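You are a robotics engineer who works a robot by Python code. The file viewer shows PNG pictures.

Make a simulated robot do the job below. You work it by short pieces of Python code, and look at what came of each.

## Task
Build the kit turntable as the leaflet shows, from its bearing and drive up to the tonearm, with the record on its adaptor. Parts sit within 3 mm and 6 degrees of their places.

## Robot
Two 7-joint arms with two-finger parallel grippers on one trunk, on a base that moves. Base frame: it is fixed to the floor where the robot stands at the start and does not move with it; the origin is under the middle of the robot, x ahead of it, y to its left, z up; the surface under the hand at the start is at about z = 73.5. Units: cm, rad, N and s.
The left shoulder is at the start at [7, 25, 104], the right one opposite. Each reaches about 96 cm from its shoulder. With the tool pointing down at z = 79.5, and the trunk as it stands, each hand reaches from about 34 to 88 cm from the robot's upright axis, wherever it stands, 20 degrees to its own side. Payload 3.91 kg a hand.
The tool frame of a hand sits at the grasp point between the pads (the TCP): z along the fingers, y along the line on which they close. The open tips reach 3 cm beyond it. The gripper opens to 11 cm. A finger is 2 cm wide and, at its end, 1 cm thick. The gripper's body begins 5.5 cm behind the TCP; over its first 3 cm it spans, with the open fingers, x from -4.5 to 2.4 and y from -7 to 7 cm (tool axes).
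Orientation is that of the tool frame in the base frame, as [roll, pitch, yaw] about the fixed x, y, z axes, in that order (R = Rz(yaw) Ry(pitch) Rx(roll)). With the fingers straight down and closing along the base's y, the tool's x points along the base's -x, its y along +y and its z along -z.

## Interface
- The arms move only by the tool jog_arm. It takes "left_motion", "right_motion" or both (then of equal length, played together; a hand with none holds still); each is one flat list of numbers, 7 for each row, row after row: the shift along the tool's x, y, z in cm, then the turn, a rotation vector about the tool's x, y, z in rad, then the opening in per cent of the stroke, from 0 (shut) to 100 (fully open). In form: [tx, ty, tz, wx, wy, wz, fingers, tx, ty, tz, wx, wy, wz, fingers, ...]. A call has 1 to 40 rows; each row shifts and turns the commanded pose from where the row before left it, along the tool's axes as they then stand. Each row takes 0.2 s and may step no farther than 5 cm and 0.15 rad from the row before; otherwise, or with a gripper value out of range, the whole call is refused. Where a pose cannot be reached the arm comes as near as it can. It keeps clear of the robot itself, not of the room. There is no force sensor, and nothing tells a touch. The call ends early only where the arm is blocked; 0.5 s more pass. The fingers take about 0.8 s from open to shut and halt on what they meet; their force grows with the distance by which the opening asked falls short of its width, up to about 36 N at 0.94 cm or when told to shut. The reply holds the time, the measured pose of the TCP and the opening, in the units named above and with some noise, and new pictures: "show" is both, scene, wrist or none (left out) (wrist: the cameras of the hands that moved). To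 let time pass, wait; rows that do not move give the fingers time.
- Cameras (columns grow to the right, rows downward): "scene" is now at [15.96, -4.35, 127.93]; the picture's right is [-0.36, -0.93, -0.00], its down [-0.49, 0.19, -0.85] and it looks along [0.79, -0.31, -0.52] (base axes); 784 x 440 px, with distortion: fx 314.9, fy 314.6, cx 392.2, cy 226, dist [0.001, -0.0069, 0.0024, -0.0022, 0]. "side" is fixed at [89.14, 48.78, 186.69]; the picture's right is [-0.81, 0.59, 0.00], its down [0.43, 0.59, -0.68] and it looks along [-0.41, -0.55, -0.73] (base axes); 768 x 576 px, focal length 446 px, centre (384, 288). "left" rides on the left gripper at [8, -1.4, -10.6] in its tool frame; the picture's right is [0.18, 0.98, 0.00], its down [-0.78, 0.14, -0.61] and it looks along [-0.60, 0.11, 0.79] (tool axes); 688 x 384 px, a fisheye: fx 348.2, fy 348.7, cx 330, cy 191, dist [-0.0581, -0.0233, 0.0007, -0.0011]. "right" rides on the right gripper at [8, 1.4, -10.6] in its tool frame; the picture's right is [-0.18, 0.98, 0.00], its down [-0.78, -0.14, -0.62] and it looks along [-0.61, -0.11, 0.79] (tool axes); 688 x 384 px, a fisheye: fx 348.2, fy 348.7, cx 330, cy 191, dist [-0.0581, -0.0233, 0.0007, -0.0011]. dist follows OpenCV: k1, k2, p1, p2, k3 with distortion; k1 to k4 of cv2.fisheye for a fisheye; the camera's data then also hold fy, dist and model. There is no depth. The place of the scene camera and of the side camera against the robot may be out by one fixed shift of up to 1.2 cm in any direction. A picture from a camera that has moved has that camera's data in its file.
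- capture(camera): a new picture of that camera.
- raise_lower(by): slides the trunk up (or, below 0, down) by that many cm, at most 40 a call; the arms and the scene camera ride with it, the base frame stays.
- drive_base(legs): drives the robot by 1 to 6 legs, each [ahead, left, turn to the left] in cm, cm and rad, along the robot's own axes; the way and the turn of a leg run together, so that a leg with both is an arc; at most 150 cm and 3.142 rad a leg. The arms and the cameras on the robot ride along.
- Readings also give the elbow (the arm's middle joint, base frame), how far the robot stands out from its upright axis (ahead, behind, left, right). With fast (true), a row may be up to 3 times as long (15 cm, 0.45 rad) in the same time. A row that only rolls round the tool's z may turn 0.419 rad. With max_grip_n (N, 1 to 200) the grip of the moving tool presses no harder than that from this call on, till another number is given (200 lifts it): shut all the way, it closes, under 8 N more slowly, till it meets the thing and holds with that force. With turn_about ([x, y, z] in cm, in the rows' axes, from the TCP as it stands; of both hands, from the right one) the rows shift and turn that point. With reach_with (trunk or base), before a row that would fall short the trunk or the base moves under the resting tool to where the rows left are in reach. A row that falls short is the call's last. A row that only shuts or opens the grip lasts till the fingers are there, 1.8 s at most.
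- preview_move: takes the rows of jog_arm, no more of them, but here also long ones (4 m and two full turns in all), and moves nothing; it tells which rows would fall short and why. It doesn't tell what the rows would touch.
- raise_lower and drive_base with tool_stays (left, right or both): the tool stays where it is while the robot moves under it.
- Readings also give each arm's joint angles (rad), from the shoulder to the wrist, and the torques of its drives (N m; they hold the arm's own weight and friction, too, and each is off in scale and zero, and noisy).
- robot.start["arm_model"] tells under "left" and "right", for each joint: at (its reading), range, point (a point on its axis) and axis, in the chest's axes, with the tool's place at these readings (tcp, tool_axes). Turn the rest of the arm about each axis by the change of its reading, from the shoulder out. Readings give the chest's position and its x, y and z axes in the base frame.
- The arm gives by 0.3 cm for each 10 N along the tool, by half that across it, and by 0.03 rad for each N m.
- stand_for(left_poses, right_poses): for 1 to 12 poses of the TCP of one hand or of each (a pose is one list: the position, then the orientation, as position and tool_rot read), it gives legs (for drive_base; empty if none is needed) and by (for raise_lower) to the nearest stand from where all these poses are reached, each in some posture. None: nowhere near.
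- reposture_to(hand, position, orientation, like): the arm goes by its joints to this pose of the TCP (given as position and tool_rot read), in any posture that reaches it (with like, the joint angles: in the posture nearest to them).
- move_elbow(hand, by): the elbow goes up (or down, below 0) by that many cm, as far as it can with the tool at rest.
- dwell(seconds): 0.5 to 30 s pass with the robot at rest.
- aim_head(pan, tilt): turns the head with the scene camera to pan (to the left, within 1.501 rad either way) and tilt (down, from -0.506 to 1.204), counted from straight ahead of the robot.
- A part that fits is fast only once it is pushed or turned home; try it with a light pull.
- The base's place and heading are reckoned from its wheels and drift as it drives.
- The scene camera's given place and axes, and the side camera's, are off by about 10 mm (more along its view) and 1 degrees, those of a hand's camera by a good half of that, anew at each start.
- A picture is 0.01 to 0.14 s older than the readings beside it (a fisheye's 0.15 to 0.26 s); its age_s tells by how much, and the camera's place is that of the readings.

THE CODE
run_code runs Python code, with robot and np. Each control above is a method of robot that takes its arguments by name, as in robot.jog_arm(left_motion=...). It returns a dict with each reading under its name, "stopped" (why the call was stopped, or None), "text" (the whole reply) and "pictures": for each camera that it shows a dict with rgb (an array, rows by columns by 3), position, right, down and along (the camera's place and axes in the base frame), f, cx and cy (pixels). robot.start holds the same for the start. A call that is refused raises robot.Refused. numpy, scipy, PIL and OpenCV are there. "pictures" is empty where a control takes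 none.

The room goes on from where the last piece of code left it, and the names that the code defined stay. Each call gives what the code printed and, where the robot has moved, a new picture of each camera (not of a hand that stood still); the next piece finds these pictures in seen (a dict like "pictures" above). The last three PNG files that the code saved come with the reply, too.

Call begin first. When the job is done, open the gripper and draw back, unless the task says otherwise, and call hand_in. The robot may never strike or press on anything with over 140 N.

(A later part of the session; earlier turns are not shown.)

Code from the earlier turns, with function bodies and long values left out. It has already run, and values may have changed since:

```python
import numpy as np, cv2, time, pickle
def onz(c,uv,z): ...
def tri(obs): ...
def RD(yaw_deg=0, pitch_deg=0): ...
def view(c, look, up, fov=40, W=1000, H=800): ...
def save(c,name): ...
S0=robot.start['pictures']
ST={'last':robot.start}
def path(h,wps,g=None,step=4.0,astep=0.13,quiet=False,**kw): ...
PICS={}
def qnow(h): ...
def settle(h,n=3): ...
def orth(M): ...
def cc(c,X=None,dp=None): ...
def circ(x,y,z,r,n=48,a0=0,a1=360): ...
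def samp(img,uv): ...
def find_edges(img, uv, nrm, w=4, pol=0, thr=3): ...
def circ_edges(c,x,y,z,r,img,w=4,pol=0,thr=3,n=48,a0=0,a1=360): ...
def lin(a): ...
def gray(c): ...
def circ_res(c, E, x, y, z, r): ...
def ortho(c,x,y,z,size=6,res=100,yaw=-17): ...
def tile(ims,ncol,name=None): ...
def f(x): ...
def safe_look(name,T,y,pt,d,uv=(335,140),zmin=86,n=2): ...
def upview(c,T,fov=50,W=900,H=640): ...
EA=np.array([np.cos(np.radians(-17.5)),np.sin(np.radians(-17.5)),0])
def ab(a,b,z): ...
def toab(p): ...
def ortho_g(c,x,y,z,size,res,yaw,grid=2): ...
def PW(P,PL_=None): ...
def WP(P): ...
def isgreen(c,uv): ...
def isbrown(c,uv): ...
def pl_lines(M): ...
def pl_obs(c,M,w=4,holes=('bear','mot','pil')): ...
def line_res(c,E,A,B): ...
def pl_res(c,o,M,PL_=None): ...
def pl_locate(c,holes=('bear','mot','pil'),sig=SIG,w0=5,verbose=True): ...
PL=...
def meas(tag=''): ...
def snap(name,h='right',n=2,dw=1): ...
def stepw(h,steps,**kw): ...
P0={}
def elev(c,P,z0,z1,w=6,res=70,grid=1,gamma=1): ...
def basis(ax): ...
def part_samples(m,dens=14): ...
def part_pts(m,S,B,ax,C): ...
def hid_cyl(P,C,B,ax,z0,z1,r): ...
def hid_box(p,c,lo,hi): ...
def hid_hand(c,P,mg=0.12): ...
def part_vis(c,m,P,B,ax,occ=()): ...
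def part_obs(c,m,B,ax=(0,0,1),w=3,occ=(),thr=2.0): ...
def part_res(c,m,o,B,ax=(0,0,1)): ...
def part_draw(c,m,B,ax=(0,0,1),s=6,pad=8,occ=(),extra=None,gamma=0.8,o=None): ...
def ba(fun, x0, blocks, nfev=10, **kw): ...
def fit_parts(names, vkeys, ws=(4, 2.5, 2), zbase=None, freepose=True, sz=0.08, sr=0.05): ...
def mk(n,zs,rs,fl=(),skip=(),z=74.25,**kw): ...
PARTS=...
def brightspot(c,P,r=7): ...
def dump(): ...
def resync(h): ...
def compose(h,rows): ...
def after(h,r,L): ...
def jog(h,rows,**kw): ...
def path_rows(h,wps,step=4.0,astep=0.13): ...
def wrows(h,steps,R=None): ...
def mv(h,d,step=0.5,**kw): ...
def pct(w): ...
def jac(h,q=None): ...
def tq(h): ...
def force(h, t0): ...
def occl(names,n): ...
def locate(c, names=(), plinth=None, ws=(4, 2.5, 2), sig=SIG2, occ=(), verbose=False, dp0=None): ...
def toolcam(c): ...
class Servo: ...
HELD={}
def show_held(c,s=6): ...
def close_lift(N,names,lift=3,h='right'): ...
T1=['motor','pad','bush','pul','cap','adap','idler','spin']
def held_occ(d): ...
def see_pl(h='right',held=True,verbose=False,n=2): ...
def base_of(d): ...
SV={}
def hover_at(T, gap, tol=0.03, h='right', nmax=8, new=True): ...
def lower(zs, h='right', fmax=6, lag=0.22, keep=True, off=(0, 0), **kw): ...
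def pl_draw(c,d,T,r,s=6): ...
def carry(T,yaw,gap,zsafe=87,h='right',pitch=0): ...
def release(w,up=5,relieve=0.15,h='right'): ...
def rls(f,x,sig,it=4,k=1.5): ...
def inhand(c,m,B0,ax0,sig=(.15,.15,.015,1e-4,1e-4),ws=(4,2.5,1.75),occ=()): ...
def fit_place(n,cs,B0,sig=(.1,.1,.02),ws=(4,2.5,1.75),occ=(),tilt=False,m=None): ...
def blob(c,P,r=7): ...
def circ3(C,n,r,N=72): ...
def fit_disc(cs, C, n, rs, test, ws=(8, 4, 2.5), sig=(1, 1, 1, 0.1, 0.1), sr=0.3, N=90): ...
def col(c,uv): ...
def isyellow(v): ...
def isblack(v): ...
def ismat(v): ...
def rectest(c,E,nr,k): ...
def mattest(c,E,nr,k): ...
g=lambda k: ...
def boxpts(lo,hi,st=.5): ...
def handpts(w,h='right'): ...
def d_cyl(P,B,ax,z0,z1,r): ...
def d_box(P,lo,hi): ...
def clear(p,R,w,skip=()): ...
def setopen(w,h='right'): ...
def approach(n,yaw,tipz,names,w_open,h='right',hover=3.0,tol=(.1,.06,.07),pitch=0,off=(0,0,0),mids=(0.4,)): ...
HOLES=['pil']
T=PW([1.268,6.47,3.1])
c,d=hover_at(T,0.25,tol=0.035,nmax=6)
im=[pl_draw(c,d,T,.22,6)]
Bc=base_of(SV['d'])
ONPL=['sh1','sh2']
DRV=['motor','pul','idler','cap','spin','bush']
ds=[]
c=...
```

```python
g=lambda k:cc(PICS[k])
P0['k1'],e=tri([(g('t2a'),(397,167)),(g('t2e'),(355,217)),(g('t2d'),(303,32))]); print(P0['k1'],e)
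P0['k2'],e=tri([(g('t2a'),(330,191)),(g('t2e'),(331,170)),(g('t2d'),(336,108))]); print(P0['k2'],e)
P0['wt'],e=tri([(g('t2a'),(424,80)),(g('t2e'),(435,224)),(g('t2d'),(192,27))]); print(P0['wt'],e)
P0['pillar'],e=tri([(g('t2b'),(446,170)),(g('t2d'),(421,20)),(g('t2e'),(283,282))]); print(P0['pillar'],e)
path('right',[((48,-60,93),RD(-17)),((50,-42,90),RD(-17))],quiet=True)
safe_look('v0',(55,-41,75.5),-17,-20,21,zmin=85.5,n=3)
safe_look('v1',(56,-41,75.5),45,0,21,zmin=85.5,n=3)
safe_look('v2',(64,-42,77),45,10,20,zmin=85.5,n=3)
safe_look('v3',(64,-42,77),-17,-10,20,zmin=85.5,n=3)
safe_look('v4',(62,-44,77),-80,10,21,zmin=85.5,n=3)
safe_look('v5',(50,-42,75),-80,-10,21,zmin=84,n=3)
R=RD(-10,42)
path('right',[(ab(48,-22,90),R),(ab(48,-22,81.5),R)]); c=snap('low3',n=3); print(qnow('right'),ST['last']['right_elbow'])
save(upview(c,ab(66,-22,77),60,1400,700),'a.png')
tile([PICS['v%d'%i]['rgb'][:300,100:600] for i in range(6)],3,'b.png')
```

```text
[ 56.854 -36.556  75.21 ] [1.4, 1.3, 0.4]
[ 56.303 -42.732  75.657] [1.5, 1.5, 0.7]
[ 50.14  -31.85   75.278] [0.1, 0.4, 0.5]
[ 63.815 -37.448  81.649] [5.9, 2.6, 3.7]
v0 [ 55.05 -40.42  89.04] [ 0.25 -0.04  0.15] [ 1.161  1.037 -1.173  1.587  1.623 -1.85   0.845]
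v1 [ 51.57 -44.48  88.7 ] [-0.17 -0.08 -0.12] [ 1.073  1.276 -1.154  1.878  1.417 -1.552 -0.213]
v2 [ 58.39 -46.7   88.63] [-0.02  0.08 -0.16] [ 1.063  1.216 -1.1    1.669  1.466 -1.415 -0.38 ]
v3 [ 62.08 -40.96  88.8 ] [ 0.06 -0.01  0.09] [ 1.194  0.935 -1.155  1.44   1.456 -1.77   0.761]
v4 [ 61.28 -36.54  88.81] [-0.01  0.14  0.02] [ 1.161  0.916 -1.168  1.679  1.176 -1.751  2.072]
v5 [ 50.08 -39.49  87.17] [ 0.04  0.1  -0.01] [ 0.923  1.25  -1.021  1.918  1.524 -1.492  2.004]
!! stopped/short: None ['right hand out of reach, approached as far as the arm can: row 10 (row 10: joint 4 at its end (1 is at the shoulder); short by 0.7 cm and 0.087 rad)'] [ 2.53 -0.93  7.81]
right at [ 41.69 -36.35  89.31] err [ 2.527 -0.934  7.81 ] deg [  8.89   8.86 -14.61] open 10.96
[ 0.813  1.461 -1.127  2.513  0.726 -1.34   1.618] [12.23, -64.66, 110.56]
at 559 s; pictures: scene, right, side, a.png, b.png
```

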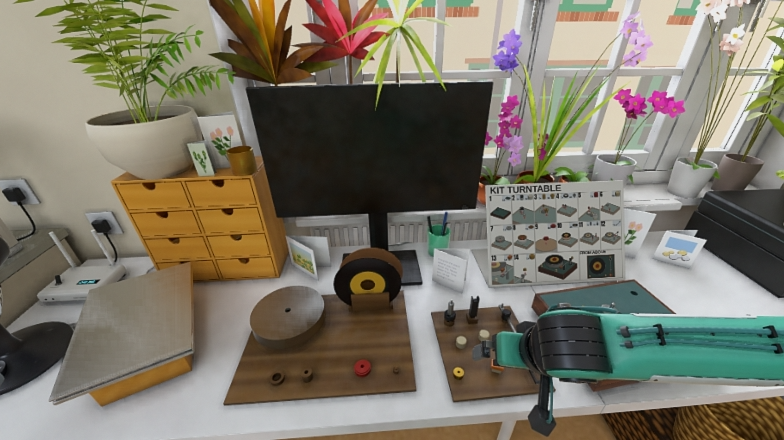

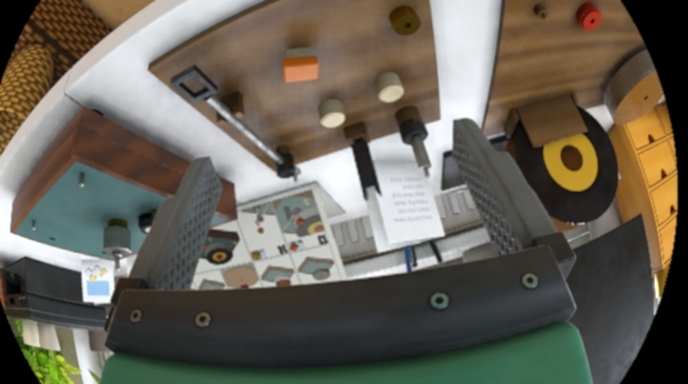

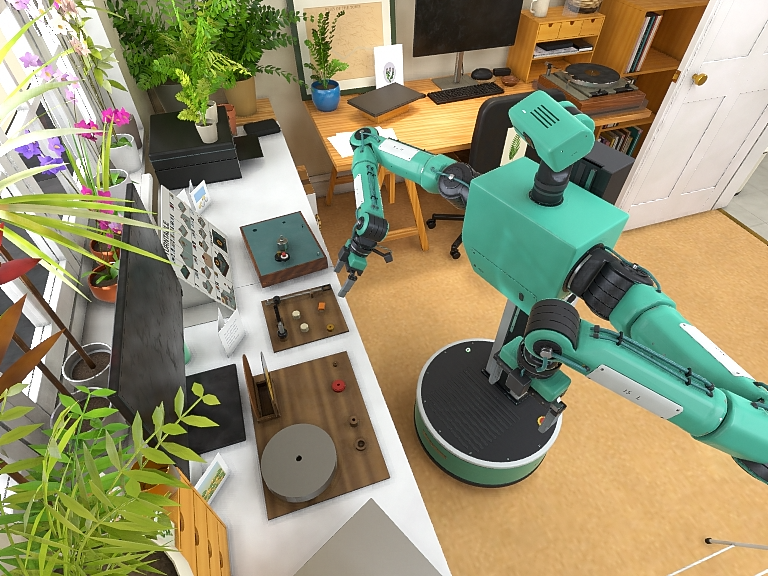

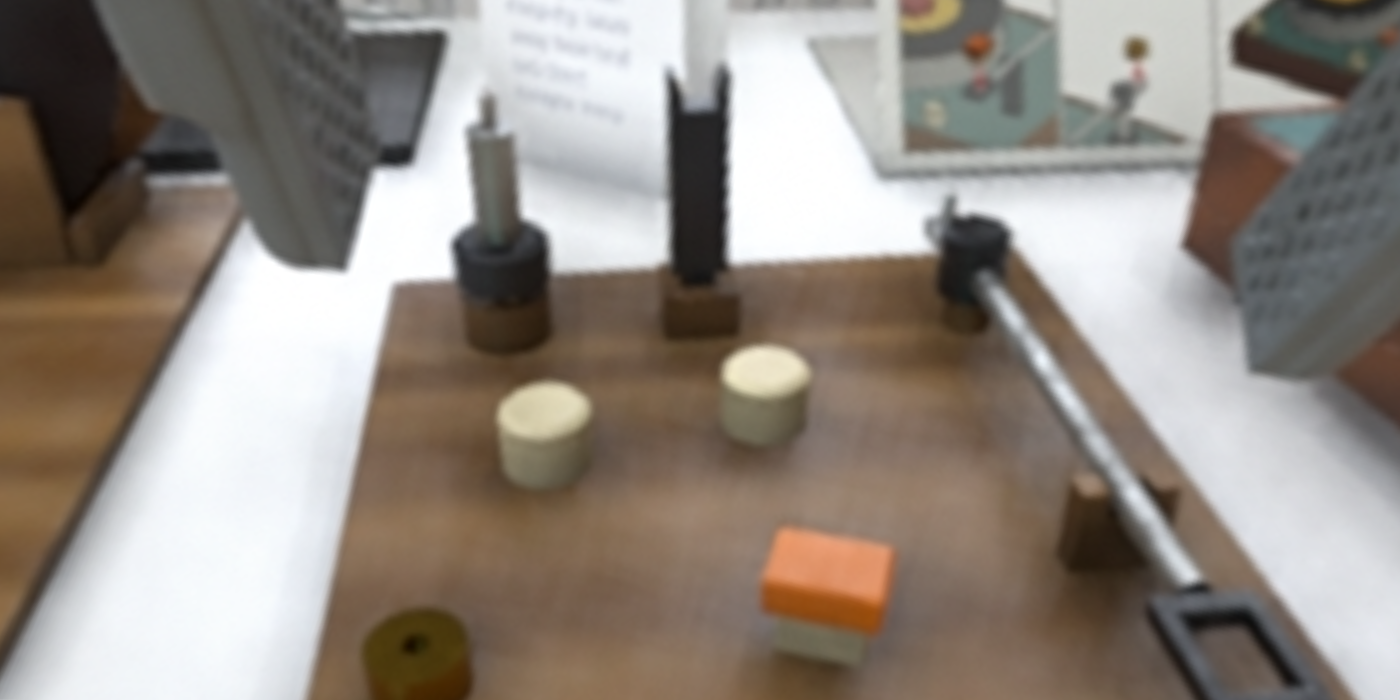

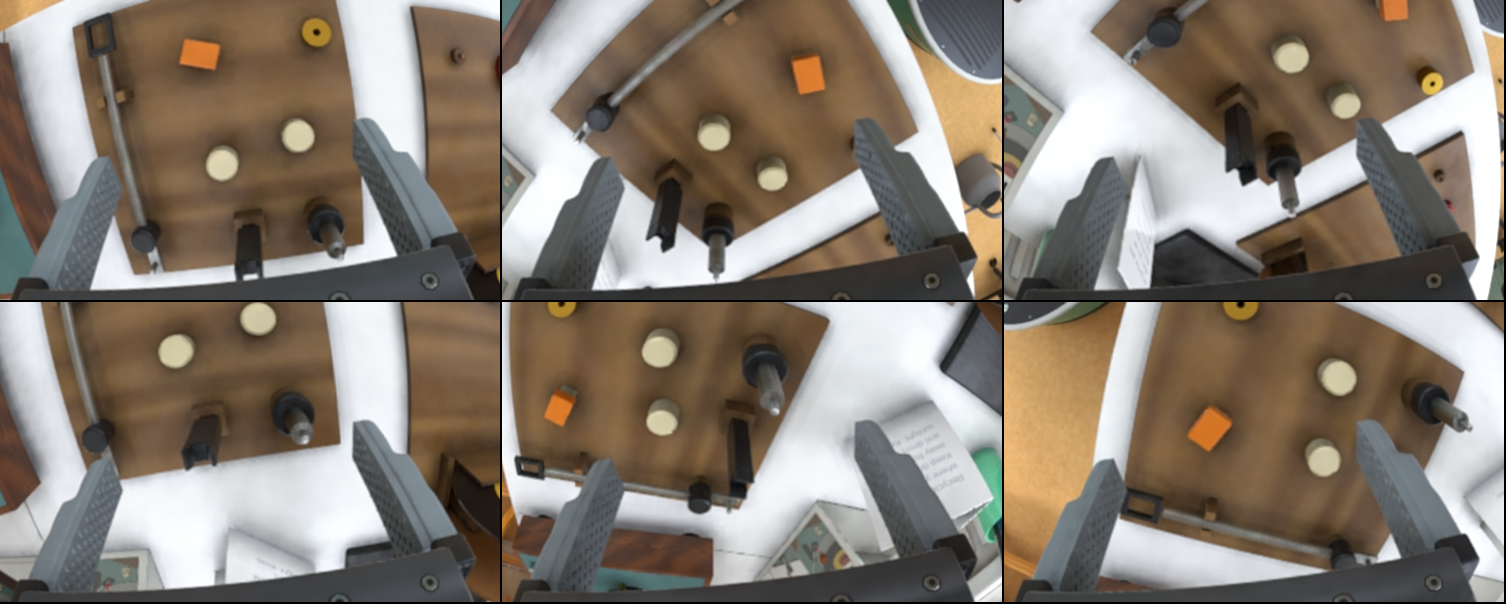

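```python
def tv(i,X,Y): return (cc(PICS['v%d'%i]),(X-502*(i%3)+100,Y-302*(i//3)))
for n,o in {'k1':[tv(0,298,136),tv(1,772,177),tv(3,258,319),tv(4,660,347),tv(5,1338,378)],'k2':[tv(0,222,164),tv(1,714,135),tv(3,176,352),tv(4,662,418),tv(5,1324,459)],'pillar':[tv(0,341,256),tv(1,716,277),tv(2,1293,213),tv(3,304,439),tv(4,775,411),tv(5,1469,427)]}.items():
    P0[n],e=tri(o); print(n,P0[n],e)
P0['hub'],e=tri([tv(0,146,240),tv(1,599,118),tv(2,1164,31),tv(3,96,440),tv(4,699,501)]); print(P0['hub'],e)
l3=cc(PICS['low3'])
tile([elev(l3,P0[n],73.5,84.5,5,res=60,gamma=.7) for n in('k1','wt','pillar','hub')]+[elev(cc(PICS['low2']),P0['pillar'],73.5,84.5,5,res=60,gamma=.7)],5,'a.png')
```

```text
k1 [ 56.888 -36.586  75.375] [1.5, 0.9, 1.3, 2.7, 1.5]
k2 [ 56.412 -42.772  75.344] [1.5, 0.2, 2.0, 2.2, 0.5]
pillar [ 63.836 -37.375  81.95 ] [2.8, 1.4, 0.8, 2.1, 1.0, 0.2]
[ 59.021 -51.048  76.969] [2.3, 1.4, 0.2, 2.0, 2.6]
at 559 s; pictures: a.png
```

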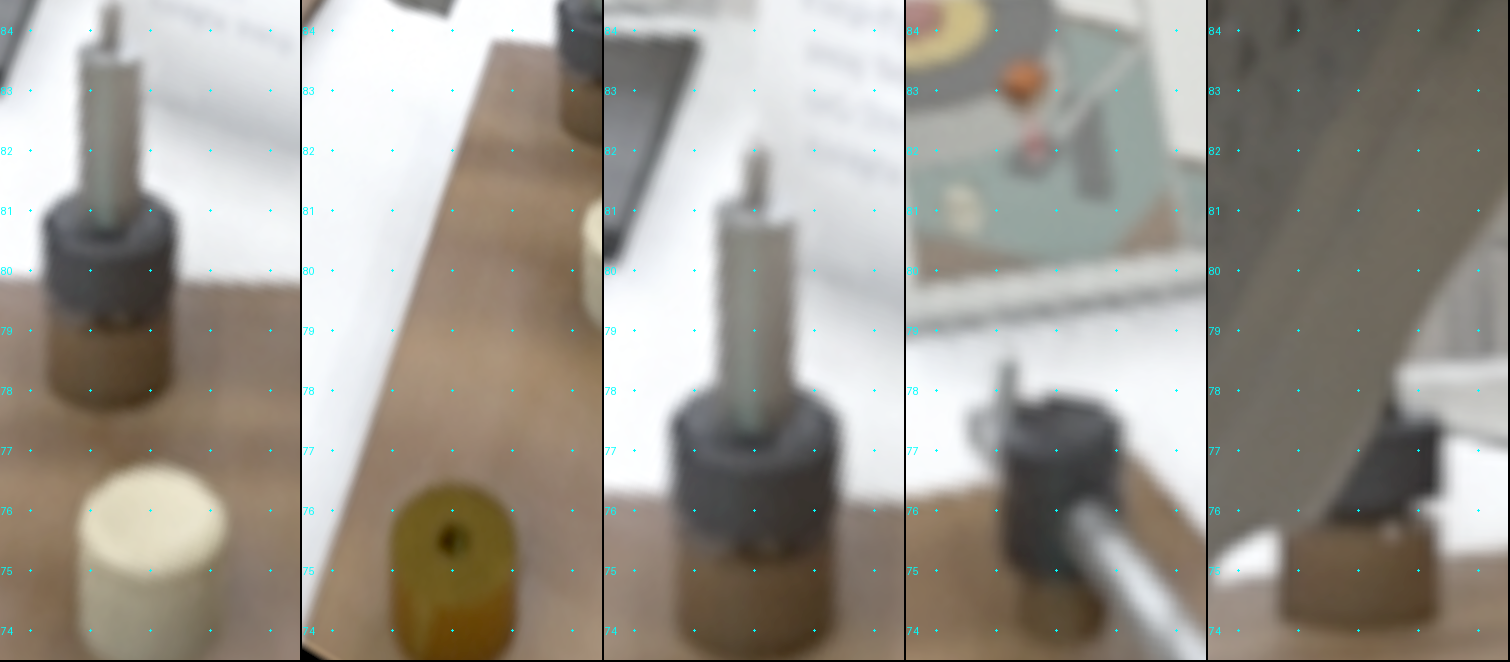

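```python
Z0=74.32
PARTS['k1']=mk('k1',[0,1.55],[1.18],z=Z0); PARTS['k2']=mk('k2',[0,1.55],[1.18],z=Z0)
PARTS['wt']=mk('wt',[0,1.15],[1.08],[(1,.27)],z=Z0)
PARTS['pillar']=mk('pillar',[0,1.9,3.1,6.7,7.7],[.73,1.4,.65,.2],z=Z0,skip=((0,0),(0,1),(0,2),(3,0)))
PARTS['hub']=mk('hub',[0,1.2,3.0],[.7,.97],z=Z0,skip=((0,0),(0,1),(0,2)))
T2=['k1','k2','wt','pillar','hub']; VK2=['t2a','t2b','t2c','t2d','t2e','low3']+['v%d'%i for i in range(6)]
fit_parts(T2,VK2,ws=(5,3.5,2.5,2,1.75))
for k in VK2: print(k,PICS[k]['dp'][:3],np.degrees(PICS[k]['dp'][3:]).round(2))
tile([part_draw(cc(PICS[k]),PARTS[n],PARTS[n]['B'],s=5) for n,k in [('k1','v0'),('k1','low3'),('k2','v2'),('k2','low3'),('wt','v0'),('wt','low3'),('pillar','v2'),('pillar','v4'),('hub','v1'),('hub','low3')]],5,'a.png')
```

```text
med px 0.177043396898449
k1 [ 56.867 -36.607  74.217] zs [0.    1.572] rs [1.203] fl []
k2 [ 56.379 -42.771  74.209] zs [0.    1.583] rs [1.199] fl []
wt [ 50.197 -31.864  74.22 ] zs [0.    1.147] rs [1.106] fl [0.249]
pillar [ 63.852 -37.368  74.217] zs [0.    1.775 3.156 6.791 7.876] rs [0.73  1.443 0.687 0.236] fl []
hub [ 58.908 -51.071  74.217] zs [0.    1.162 3.184] rs [0.7   1.056] fl []
t2a [ 0.045 -0.014 -0.002] [ 0.1  -0.06  0.1 ]
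t2b [-0.04  -0.078 -0.011] [0.1  0.05 0.04]
t2c [-0.025  0.006 -0.075] [-0.03  0.06  0.  ]
t2d [ 0.001 -0.024  0.007] [ 0.03 -0.17 -0.05]
t2e [ 0.037  0.024 -0.06 ] [-0.06 -0.02  0.01]
low3 [-0.077 -0.035  0.031] [ 0.16 -0.    0.14]
v0 [-0.08  -0.058  0.022] [ 0.04  0.04 -0.01]
v1 [0.015 0.068 0.005] [ 0.02 -0.03  0.07]
v2 [-0.059  0.011  0.047] [-0.09 -0.04 -0.07]
v3 [0.01  0.088 0.013] [-0.08  0.02 -0.08]
v4 [ 0.084 -0.001  0.008] [-0.05 -0.19 -0.1 ]
v5 [0.087 0.012 0.015] [-0.09  0.03 -0.07]
at 559 s; pictures: a.png
```

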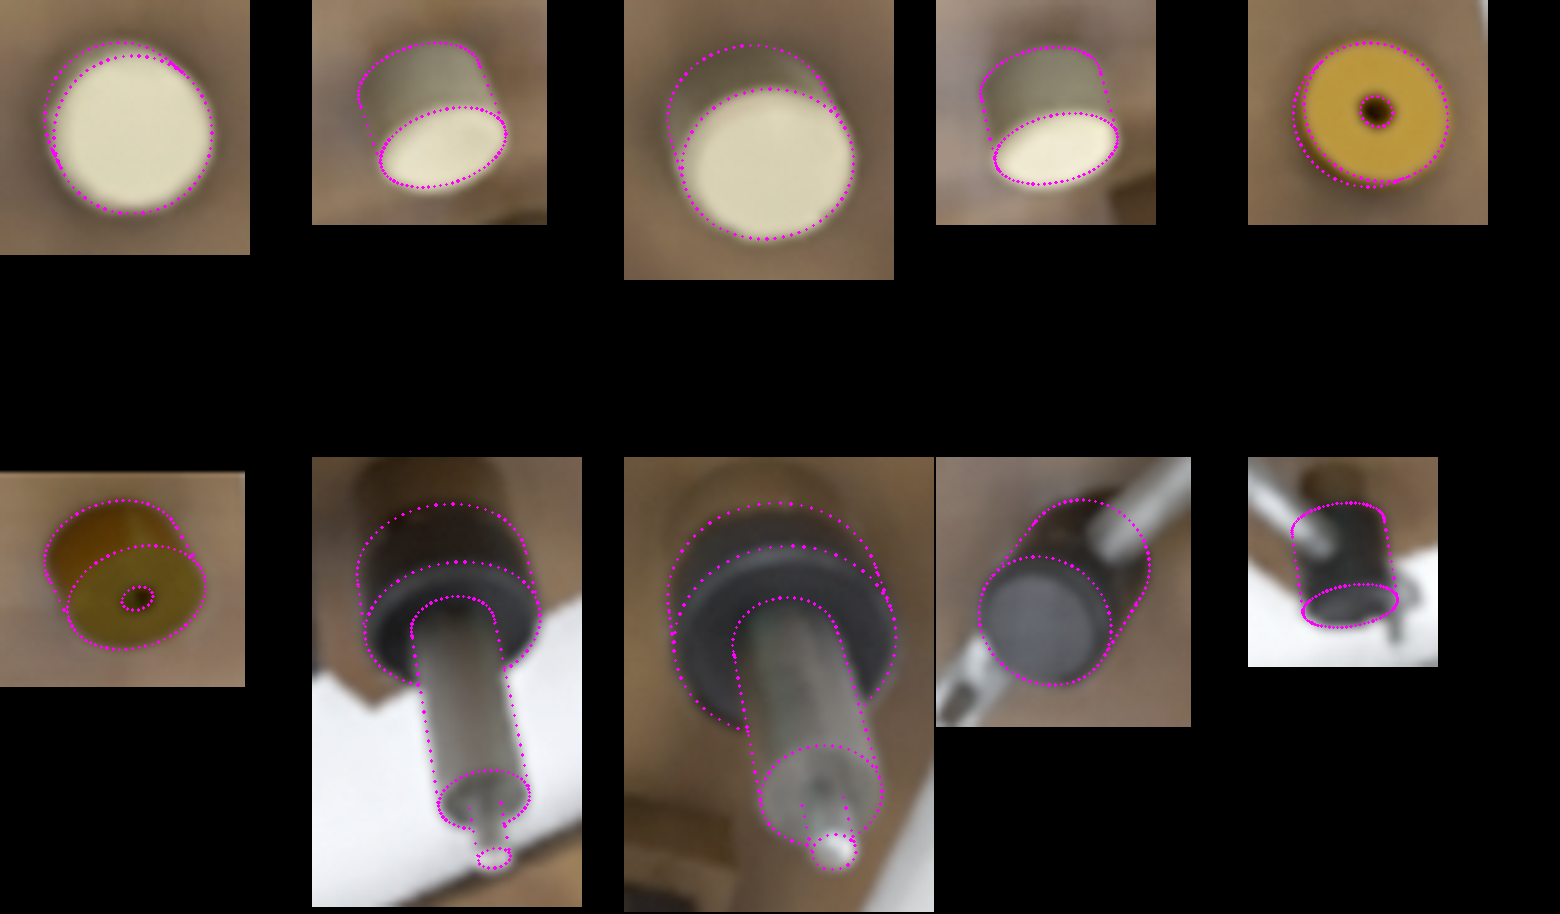

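```python
Pr=np.array([62.0,-43.3,79])
tile([elev(cc(PICS[k]),Pr,73,86,5,res=55,gamma=.55) for k in('low3','t2b','t2e','v2','v4','low2')],6,'a.png')
tile([ortho_g(cc(PICS[k]),62,-43.3,z,8,60,-17.5,1) for k,z in(('v3',83),('v2',83),('v4',83),('v3',75.8),('v2',75.8),('v4',75.8))],3,'b.png')
```

```text
at 559 s; pictures: a.png, b.png
```

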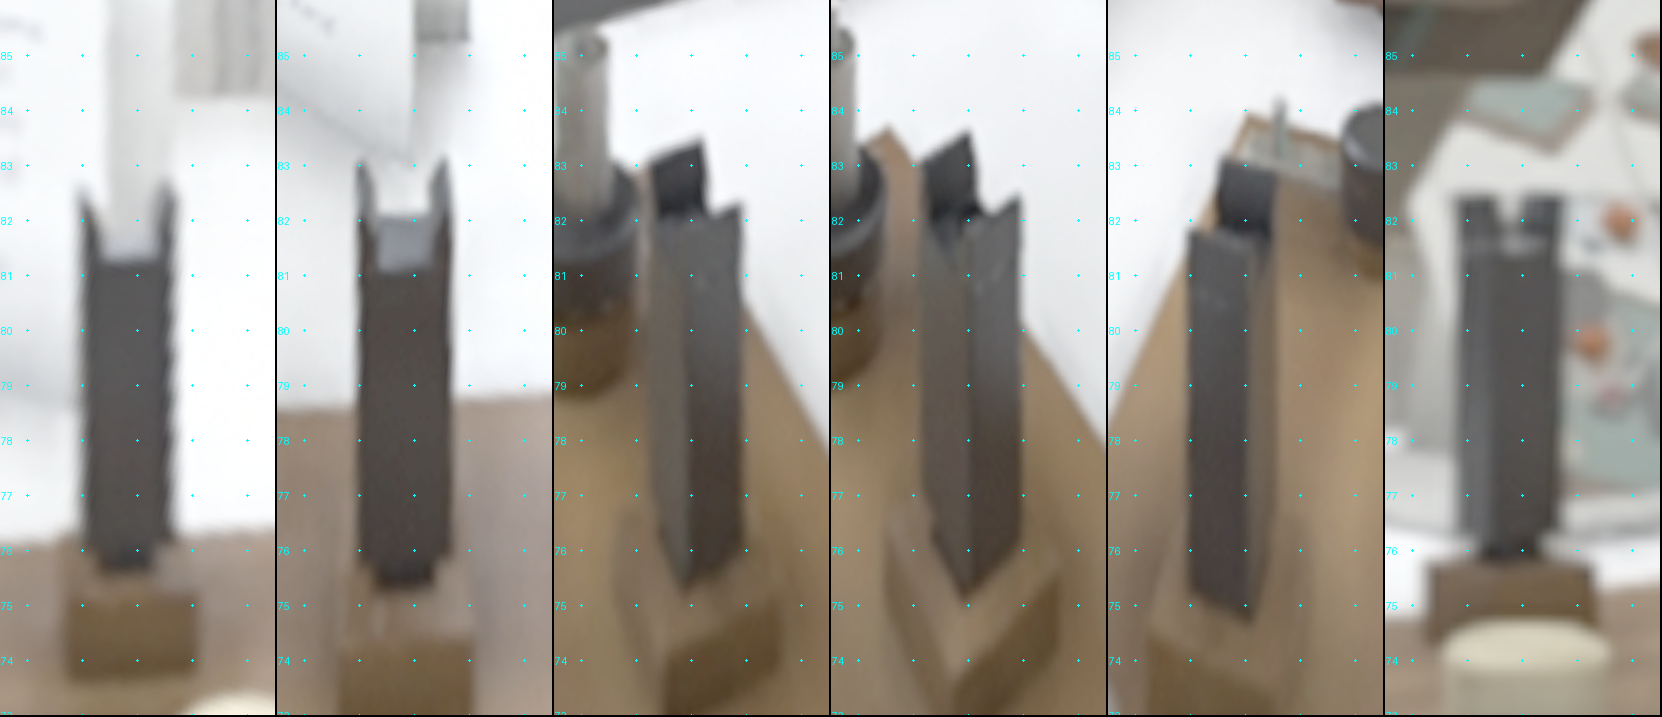

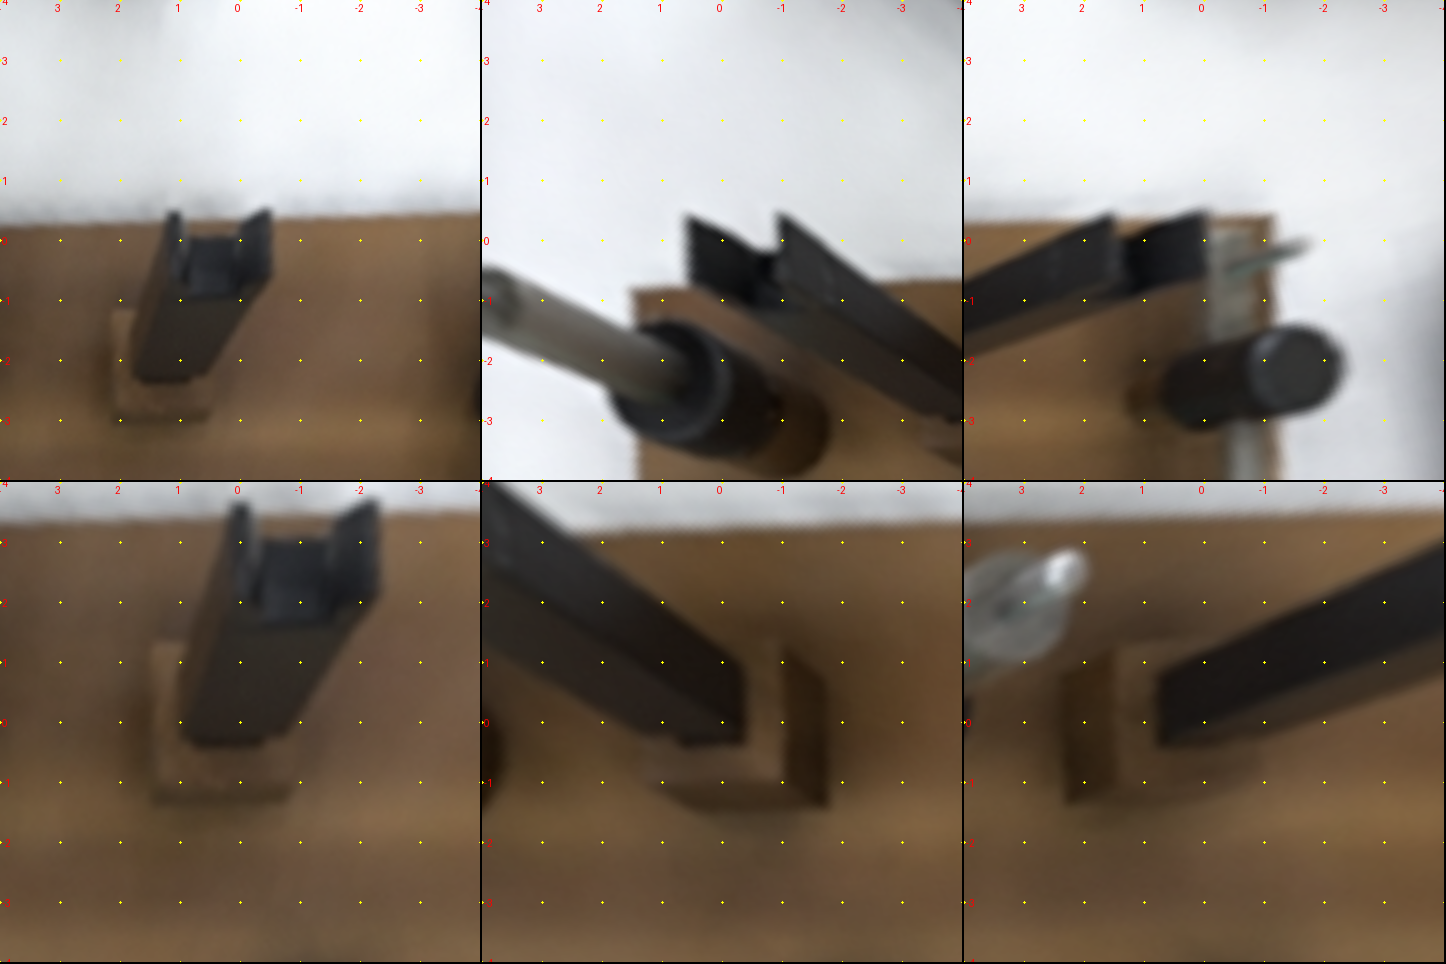

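```python
dump()
def do_knob(n,sh,yaw):
    global ONPL,T
    c=approach(n,-17,0.5,T2,3.8,hover=4); im=[show_held(c,4)]
    im+=close_lift(12,T2)[1:]; T2.remove(n)
    T=np.r_[PARTS[sh]['B'][:2],PL[2]+1.15]
    carry(T,yaw,3.0,zsafe=88)
    ONPL=[x for x in ONPL if x!=sh]
    c,d=see_pl(verbose=True); B,ax,e=inhand(c,PARTS[n],HELD['B'],HELD['ax']); print(base_of(d)-T,B,e); HELD['B']=(HELD['B']+B)/2
    im.append(pl_draw(c,d,T,.28,4))
    c,d=hover_at(T,0.25,tol=0.035,nmax=6); im.append(pl_draw(c,d,T,.28,4))
    ok=lower([-0.1,-0.3,-0.6,-0.85,-1.05,-1.2,-1.35]); im.append(pl_draw(SV['c'],SV['d'],T,.28,4))
    tile([i.resize((400,400)) for i in im],3,'a.png')
ONPL=['sh1','sh2','idler','cap','pul']
path('right',[((52,-36,91),RD(-17))],quiet=True)
do_knob('k1','sh1',-30)
```

```text
right opening 3.82 at [ 52.02 -36.04  91.09]
  locate dp [ 0.042 -0.021  0.088] [0.02 0.04 0.04] med 0.44 [92, 59, 96, 91] []
hover err [ 0.288 -0.135  0.019]
  z 0.4 err [ 0.078  0.156 -0.138] rot [ 0.24 -0.34  0.11]
  z 0 err [ 0.029  0.07  -0.059] rot [ 0.39 -0.85  0.13]
  z 0 err [ 0.049 -0.007 -0.06 ] rot [ 0.32 -0.76  0.07]
right opening 2.33 at [ 56.96 -36.63  77.67]
before [-0.009 -0.027  3.6  ] closed [-0.04  -0.018  3.597] [-0.011  0.009 -1.   ] 0.24 open 2.34
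lifted [-0.042 -0.019  3.591] [-0.011  0.009 -1.   ] 0.29 open 2.34
right at [ 38.1  -58.65  87.45] err [-0.101  0.013  0.062] deg [-0.29 -0.1   0.11] open 2.34
  locate dp [0.06  0.058 0.035] [-0.1   0.02  0.13] med 0.29 [29, 38] [('f', 40), ('l', 6)]
[-0.056  0.016  3.108] [-0.036 -0.01   3.586] 0.29044103939898014
  locate dp [0.066 0.055 0.028] [-0.12  0.03  0.14] med 0.26 [29, 36] [('f', 40), ('l', 6)]
  base-target [-0.051  0.017  3.113] tilt [0.75 0.55]
  base-target [-0.089 -0.17   0.597] tilt [0.72 0.51]
  base-target [-0.012  0.108  0.338] tilt [0.71 0.44]
  base-target [-0.021 -0.085  0.203] tilt [0.72 0.46]
  base-target [-0.027 -0.109  0.212] tilt [0.71 0.47]
  base-target [-0.007  0.086  0.277] tilt [0.73 0.52]
  base-target [-0.004  0.077  0.273] tilt [0.73 0.52]
  aim -0.10 base [ 0.016  0.085 -0.144] F [-0.2  0.6  0.1] slip [ 0.05  0.01 -0.08]
  aim -0.30 base [ 0.033 -0.023 -0.348] F [-0.4  0.7  0.2] slip [ 0.06  0.01 -0.09]
  aim -0.60 base [ 0.04   0.058 -0.548] F [-0.3  1.9 -0. ] slip [ 0.06  0.01 -0.09]
  aim -0.85 base [ 0.036  0.098 -0.805] F [-0.3  0.1  0.9] slip [ 0.05  0.01 -0.09]
  aim -1.05 base [ 0.018 -0.018 -1.068] F [-1.6  2.4 -0.8] slip [ 0.06  0.01 -0.09]
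  aim -1.20 base [ 0.041  0.027 -1.223] F [-0.5  2.1 -0.3] slip [ 0.05  0.01 -0.09]
  aim -1.35 base [ 0.054  0.038 -1.216] F [-1.1  2.1 -3. ] slip [ 0.05  0.01 -0.09]
at 593 s; pictures: scene, right, side, a.png
```

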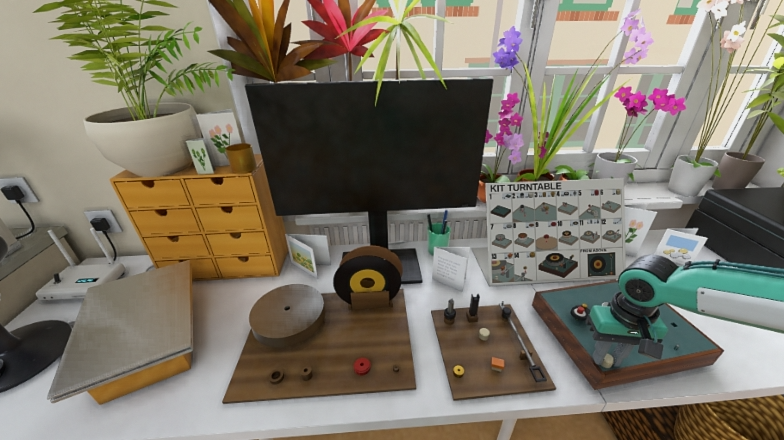

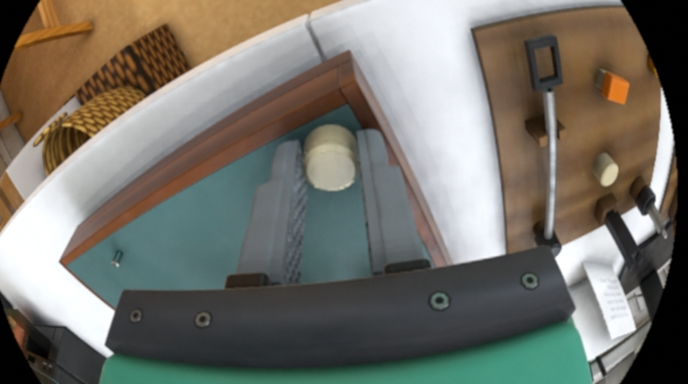

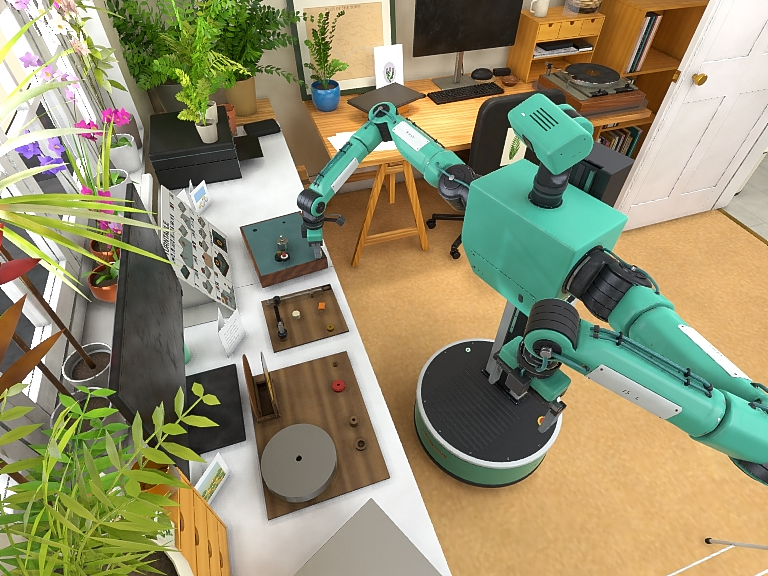

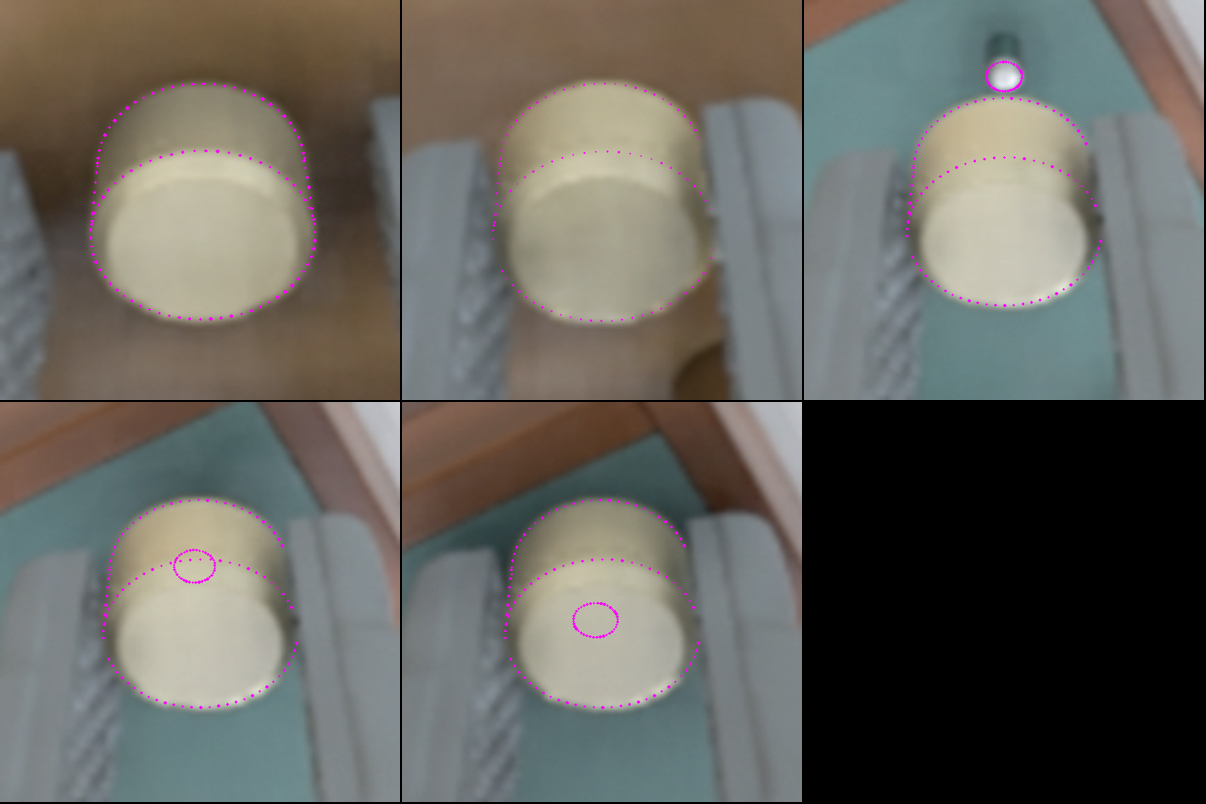

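```python
Bk=base_of(SV['d']); release(3.8,9,relieve=0.15); PARTS['k1']['B']=Bk
path('right',[((50,-44,92),RD(-17))],quiet=True)
ONPL=['sh2','idler','cap','pul']
do_knob('k2','sh2',10)
```

```text
right opening 3.84 at [ 38.04 -58.55  83.18]
right opening 3.84 at [ 49.93 -43.88  91.84]
  locate dp [-0.027  0.001 -0.017] [0.07 0.1  0.15] med 0.6 [92, 141, 31] []
hover err [-0.149  0.006  0.046]
  z 0.4 err [ 0.141  0.039 -0.054] rot [-0.2  -0.15  0.13]
  z 0 err [ 0.095  0.01  -0.092] rot [-0.18 -0.28  0.17]
  z 0 err [0.03  0.009 0.003] rot [-0.11 -0.4   0.23]
right opening 2.28 at [ 56.36 -42.8   77.83]
before [-0.004 -0.01   3.537] closed [ 0.05  -0.002  3.536] [-0.007  0.    -1.   ] 0.2 open 2.28
lifted [0.046 0.004 3.534] [-0.007  0.    -1.   ] 0.27 open 2.28
right at [ 35.16 -75.81  87.36] err [ 0.193 -0.159  0.029] deg [ 0.03  0.01 -0.05] open 2.28
  locate dp [-0.088 -0.043 -0.1  ] [ 0.01  0.03 -0.05] med 0.14 [] [('f', 40), ('l', 13), ('r', 38)]
[ 0.113 -0.199  2.939] [0.04  0.003 3.53 ] 0.23266445333125316
  locate dp [-0.084 -0.043 -0.085] [ 0.02  0.05 -0.05] med 0.16 [] [('f', 40), ('l', 12), ('r', 38)]
  base-target [ 0.118 -0.198  2.966] tilt [0.46 0.03]
  base-target [ 0.064 -0.131  0.564] tilt [0.43 0.02]
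  base-target [-0.005 -0.042  0.221] tilt [0.42 0.  ]
  base-target [0.028 0.003 0.177] tilt [0.41 0.02]
  aim -0.10 base [ 0.033  0.191 -0.031] F [-0.4 -0.1 -0.8] slip [ 0.04 -0.01 -0.05]
  aim -0.30 base [ 0.006  0.033 -0.272] F [-0.1  0.2  0.4] slip [ 0.03 -0.01 -0.05]
  aim -0.60 base [ 0.054  0.082 -0.577] F [0.2 1.8 0.1] slip [ 0.04 -0.01 -0.06]
  aim -0.85 base [ 0.032  0.045 -0.781] F [-0.2  0.1  0.6] slip [ 0.05 -0.   -0.07]
  aim -1.05 base [ 0.087  0.038 -1.107] F [-0.1 -0.   0.4] slip [ 0.05  0.   -0.08]
  aim -1.20 base [ 0.031  0.014 -1.088] F [ 0.6  0.5 -2.1] slip [ 0.05  0.   -0.07]
  aim -1.35 base [ 0.031  0.018 -1.089] F [-1.6  2.9 -4.8] slip [ 0.03 -0.01 -0.05]
  held up
at 631 s; pictures: scene, right, side, a.png
```

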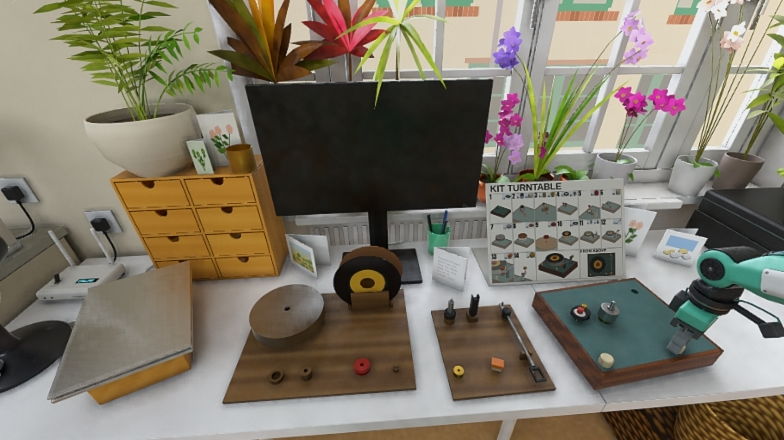

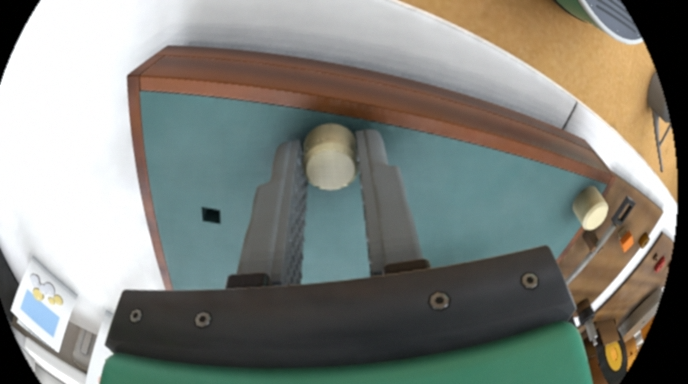

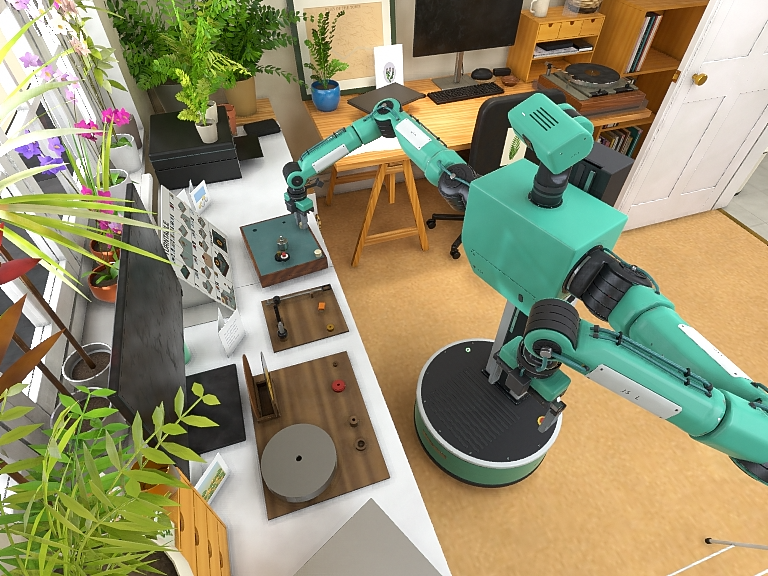

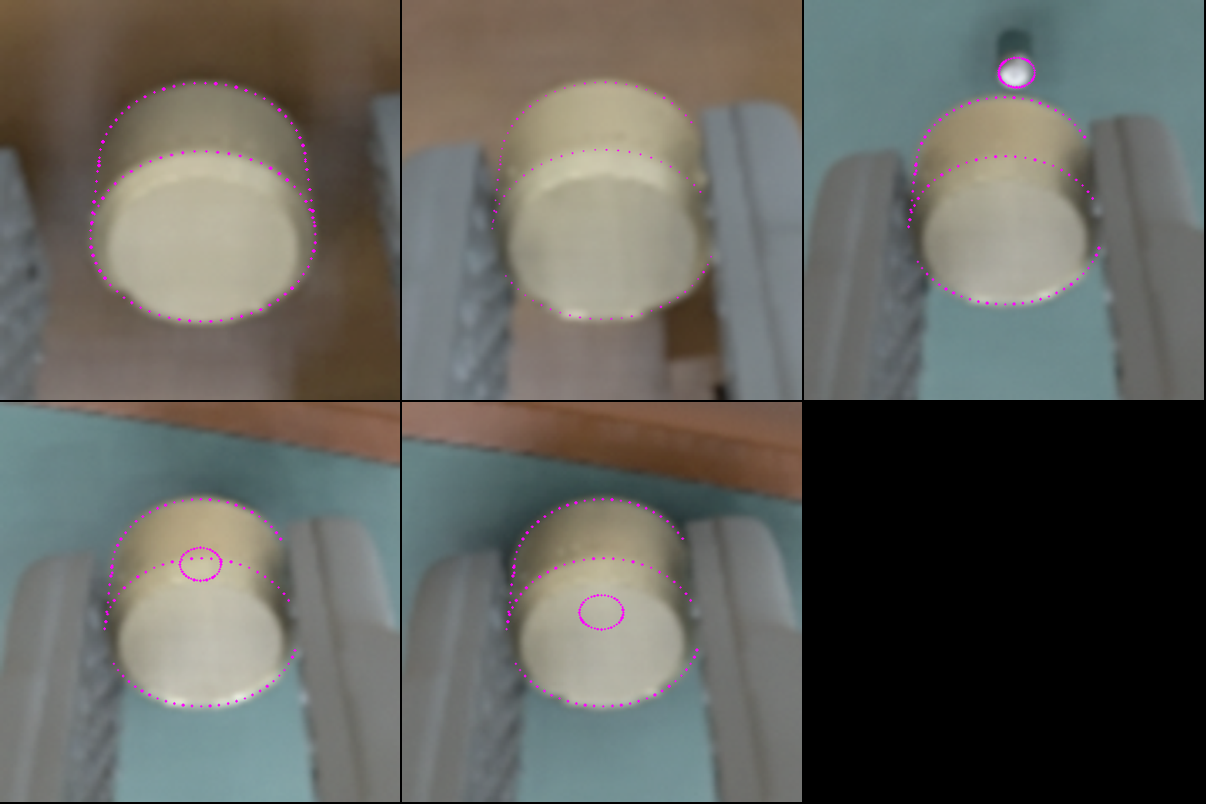

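```python
Bk=base_of(SV['d']); release(3.8,8,relieve=0.25); PARTS['k2']['B']=Bk; setopen(11)
ds=[]
for k,(Tt,y,pt,dd) in {'kA':([-7,-10,0],-11,-15,22),'kB':([-8,-8,0],60,-5,24),'kC':([-8,0,0],-11,-5,28),'kD':([-9,6,1],-70,0,24),'kE':([-2,-13,0],-80,5,26)}.items():
    c=safe_look(k,PW(Tt),y,pt,dd,uv=(335,150),zmin=87.5,n=3)
    if c is not None: ds.append(locate(c,[],HOLES,verbose=True,occ=occl(DRV+['k1','k2'],None)))
for n in('k1','k2'):
    B,tl=fit_place(n,ds,PARTS[n]['B'],sig=(.15,.15,.1),tilt=True); PARTS[n]['B']=fit_place(n,ds,PARTS[n]['B'],sig=(.15,.15,.1)); print(n,WP(B),tl.round(1),WP(PARTS[n]['B']))
Ps=PW([-4.5,-14.45,0]); tile([ortho_g(d,*Ps,3,130,np.degrees(PL[3]),.5) for d in ds]+[ortho_g(cc(PICS[k]),*Ps,3,130,np.degrees(PL[3]),.5) for k in('plc9','plc10','dD')],4,'a.png')
sd=seen['side']
for n,uv,z in [('trestle1',(355,263),0),('trestle2',(426,250),0),('chairwheel',(431,221),0),('chairwheel2',(456,253),0),('desk corner',(329,163),74),('desk edge',(470,146),74),('chair back top',(520,92),100),('can',None,0)][:-1]: print(n,toab(onz(sd,uv,z)).round(0))
l=S0['left']; print('can',toab(onz(l,(545,12),10)).round(0),toab(onz(l,(524,58),15)).round(0))
s0,s1=S0['scene'],seen['scene']
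print('drawer br',toab(onz(cc(PICS['r1']),(527,174),73.5)).round(1),toab(onz(cc(PICS['r1']),(660,158),73.5)).round(1),'card',toab(onz(cc(PICS['r1']),(439,206),82)).round(1),toab(onz(s1,(316,277),73.5)).round(1),toab(onz(s1,(279,276),73.5)).round(1))
print('monitor',[(toab(P).round(0),e) for P,e in (tri([(s0,(257,183)),(s1,(272,216))]),tri([(s0,(480,176)),(s1,(476,207))]))])
dump()
```

```text
right opening 3.79 at [ 34.91 -75.49  83.34]
right opening 11.01 at [ 34.94 -75.65  91.31]
kA [ 36.19 -76.74  90.87] [ 0.07 -0.12  0.04] [ 0.951  1.651 -1.127  1.351  1.632 -1.67  -0.108]
  locate dp [ 0.019  0.057 -0.098] [ 0.01  0.02 -0.07] med 0.14 [] [('f', 40), ('l', 19), ('r', 27)]
kB [ 34.55 -78.38  90.69] [-0.17 -0.03 -0.12] [ 1.009  1.796 -1.267  1.499  1.623 -1.354 -1.323]
  locate dp [ 0.13   0.063 -0.003] [ 0.02 -0.05  0.14] med 0.14 [] [('pil', 32), ('f', 35), ('b', 10), ('r', 40)]
kC [ 33.66 -65.51  93.43] [-0.06  0.18 -0.07] [ 0.974  1.878 -1.18   1.852  1.705 -1.435  0.18 ]
  locate dp [ 0.047 -0.06  -0.07 ] [ 0.03 -0.02 -0.11] med 0.15 [] [('f', 40), ('l', 22), ('r', 10)]
kD [ 37.88 -57.2   90.67] [ 0.12 -0.05  0.1 ] [ 0.925  1.778 -1.133  2.016  1.602 -1.339  1.484]
  locate dp [ 0.034  0.06  -0.013] [-0.   -0.02  0.11] med 0.19 [] [('f', 30), ('l', 20)]
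kE [ 41.4  -75.01  90.89] [-0.15 -0.    0.11] [ 0.901  1.691 -1.077  1.503  1.573 -1.372  1.232]
  locate dp [-0.012 -0.04  -0.041] [-0.06  0.04  0.  ] med 0.15 [] [('pil', 32), ('f', 13), ('b', 20), ('r', 38)]
k1 [-10.086   8.493   0.133] [ 0.2 -0.2] [-10.082   8.49    0.133]
k2 [-10.08   -8.788   0.136] [-0.4  0.1] [-10.087  -8.788   0.135]
trestle1 [  24. -118.    0.]
trestle2 [ -22. -115.   -0.]
chairwheel [ -36. -141.    0.]
chairwheel2 [ -38. -106.    0.]
desk corner [  35. -112.   74.]
desk edge [ -35. -104.   74.]
chair back top [ -54. -100.  100.]
can [20. 85. 10.] [43. 85. 15.]
drawer br [94.9 32.8 73.5] [95.8 79.5 73.5] card [92.  14.8 82. ] [92.3 19.1 73.5] [93.6 30.5 73.5]
monitor [(array([88., 27., 97.]), [3.4, 3.2]), (array([ 97., -30.,  94.]), [0.4, 0.4])]
at 647 s; pictures: scene, right, side, a.png
```

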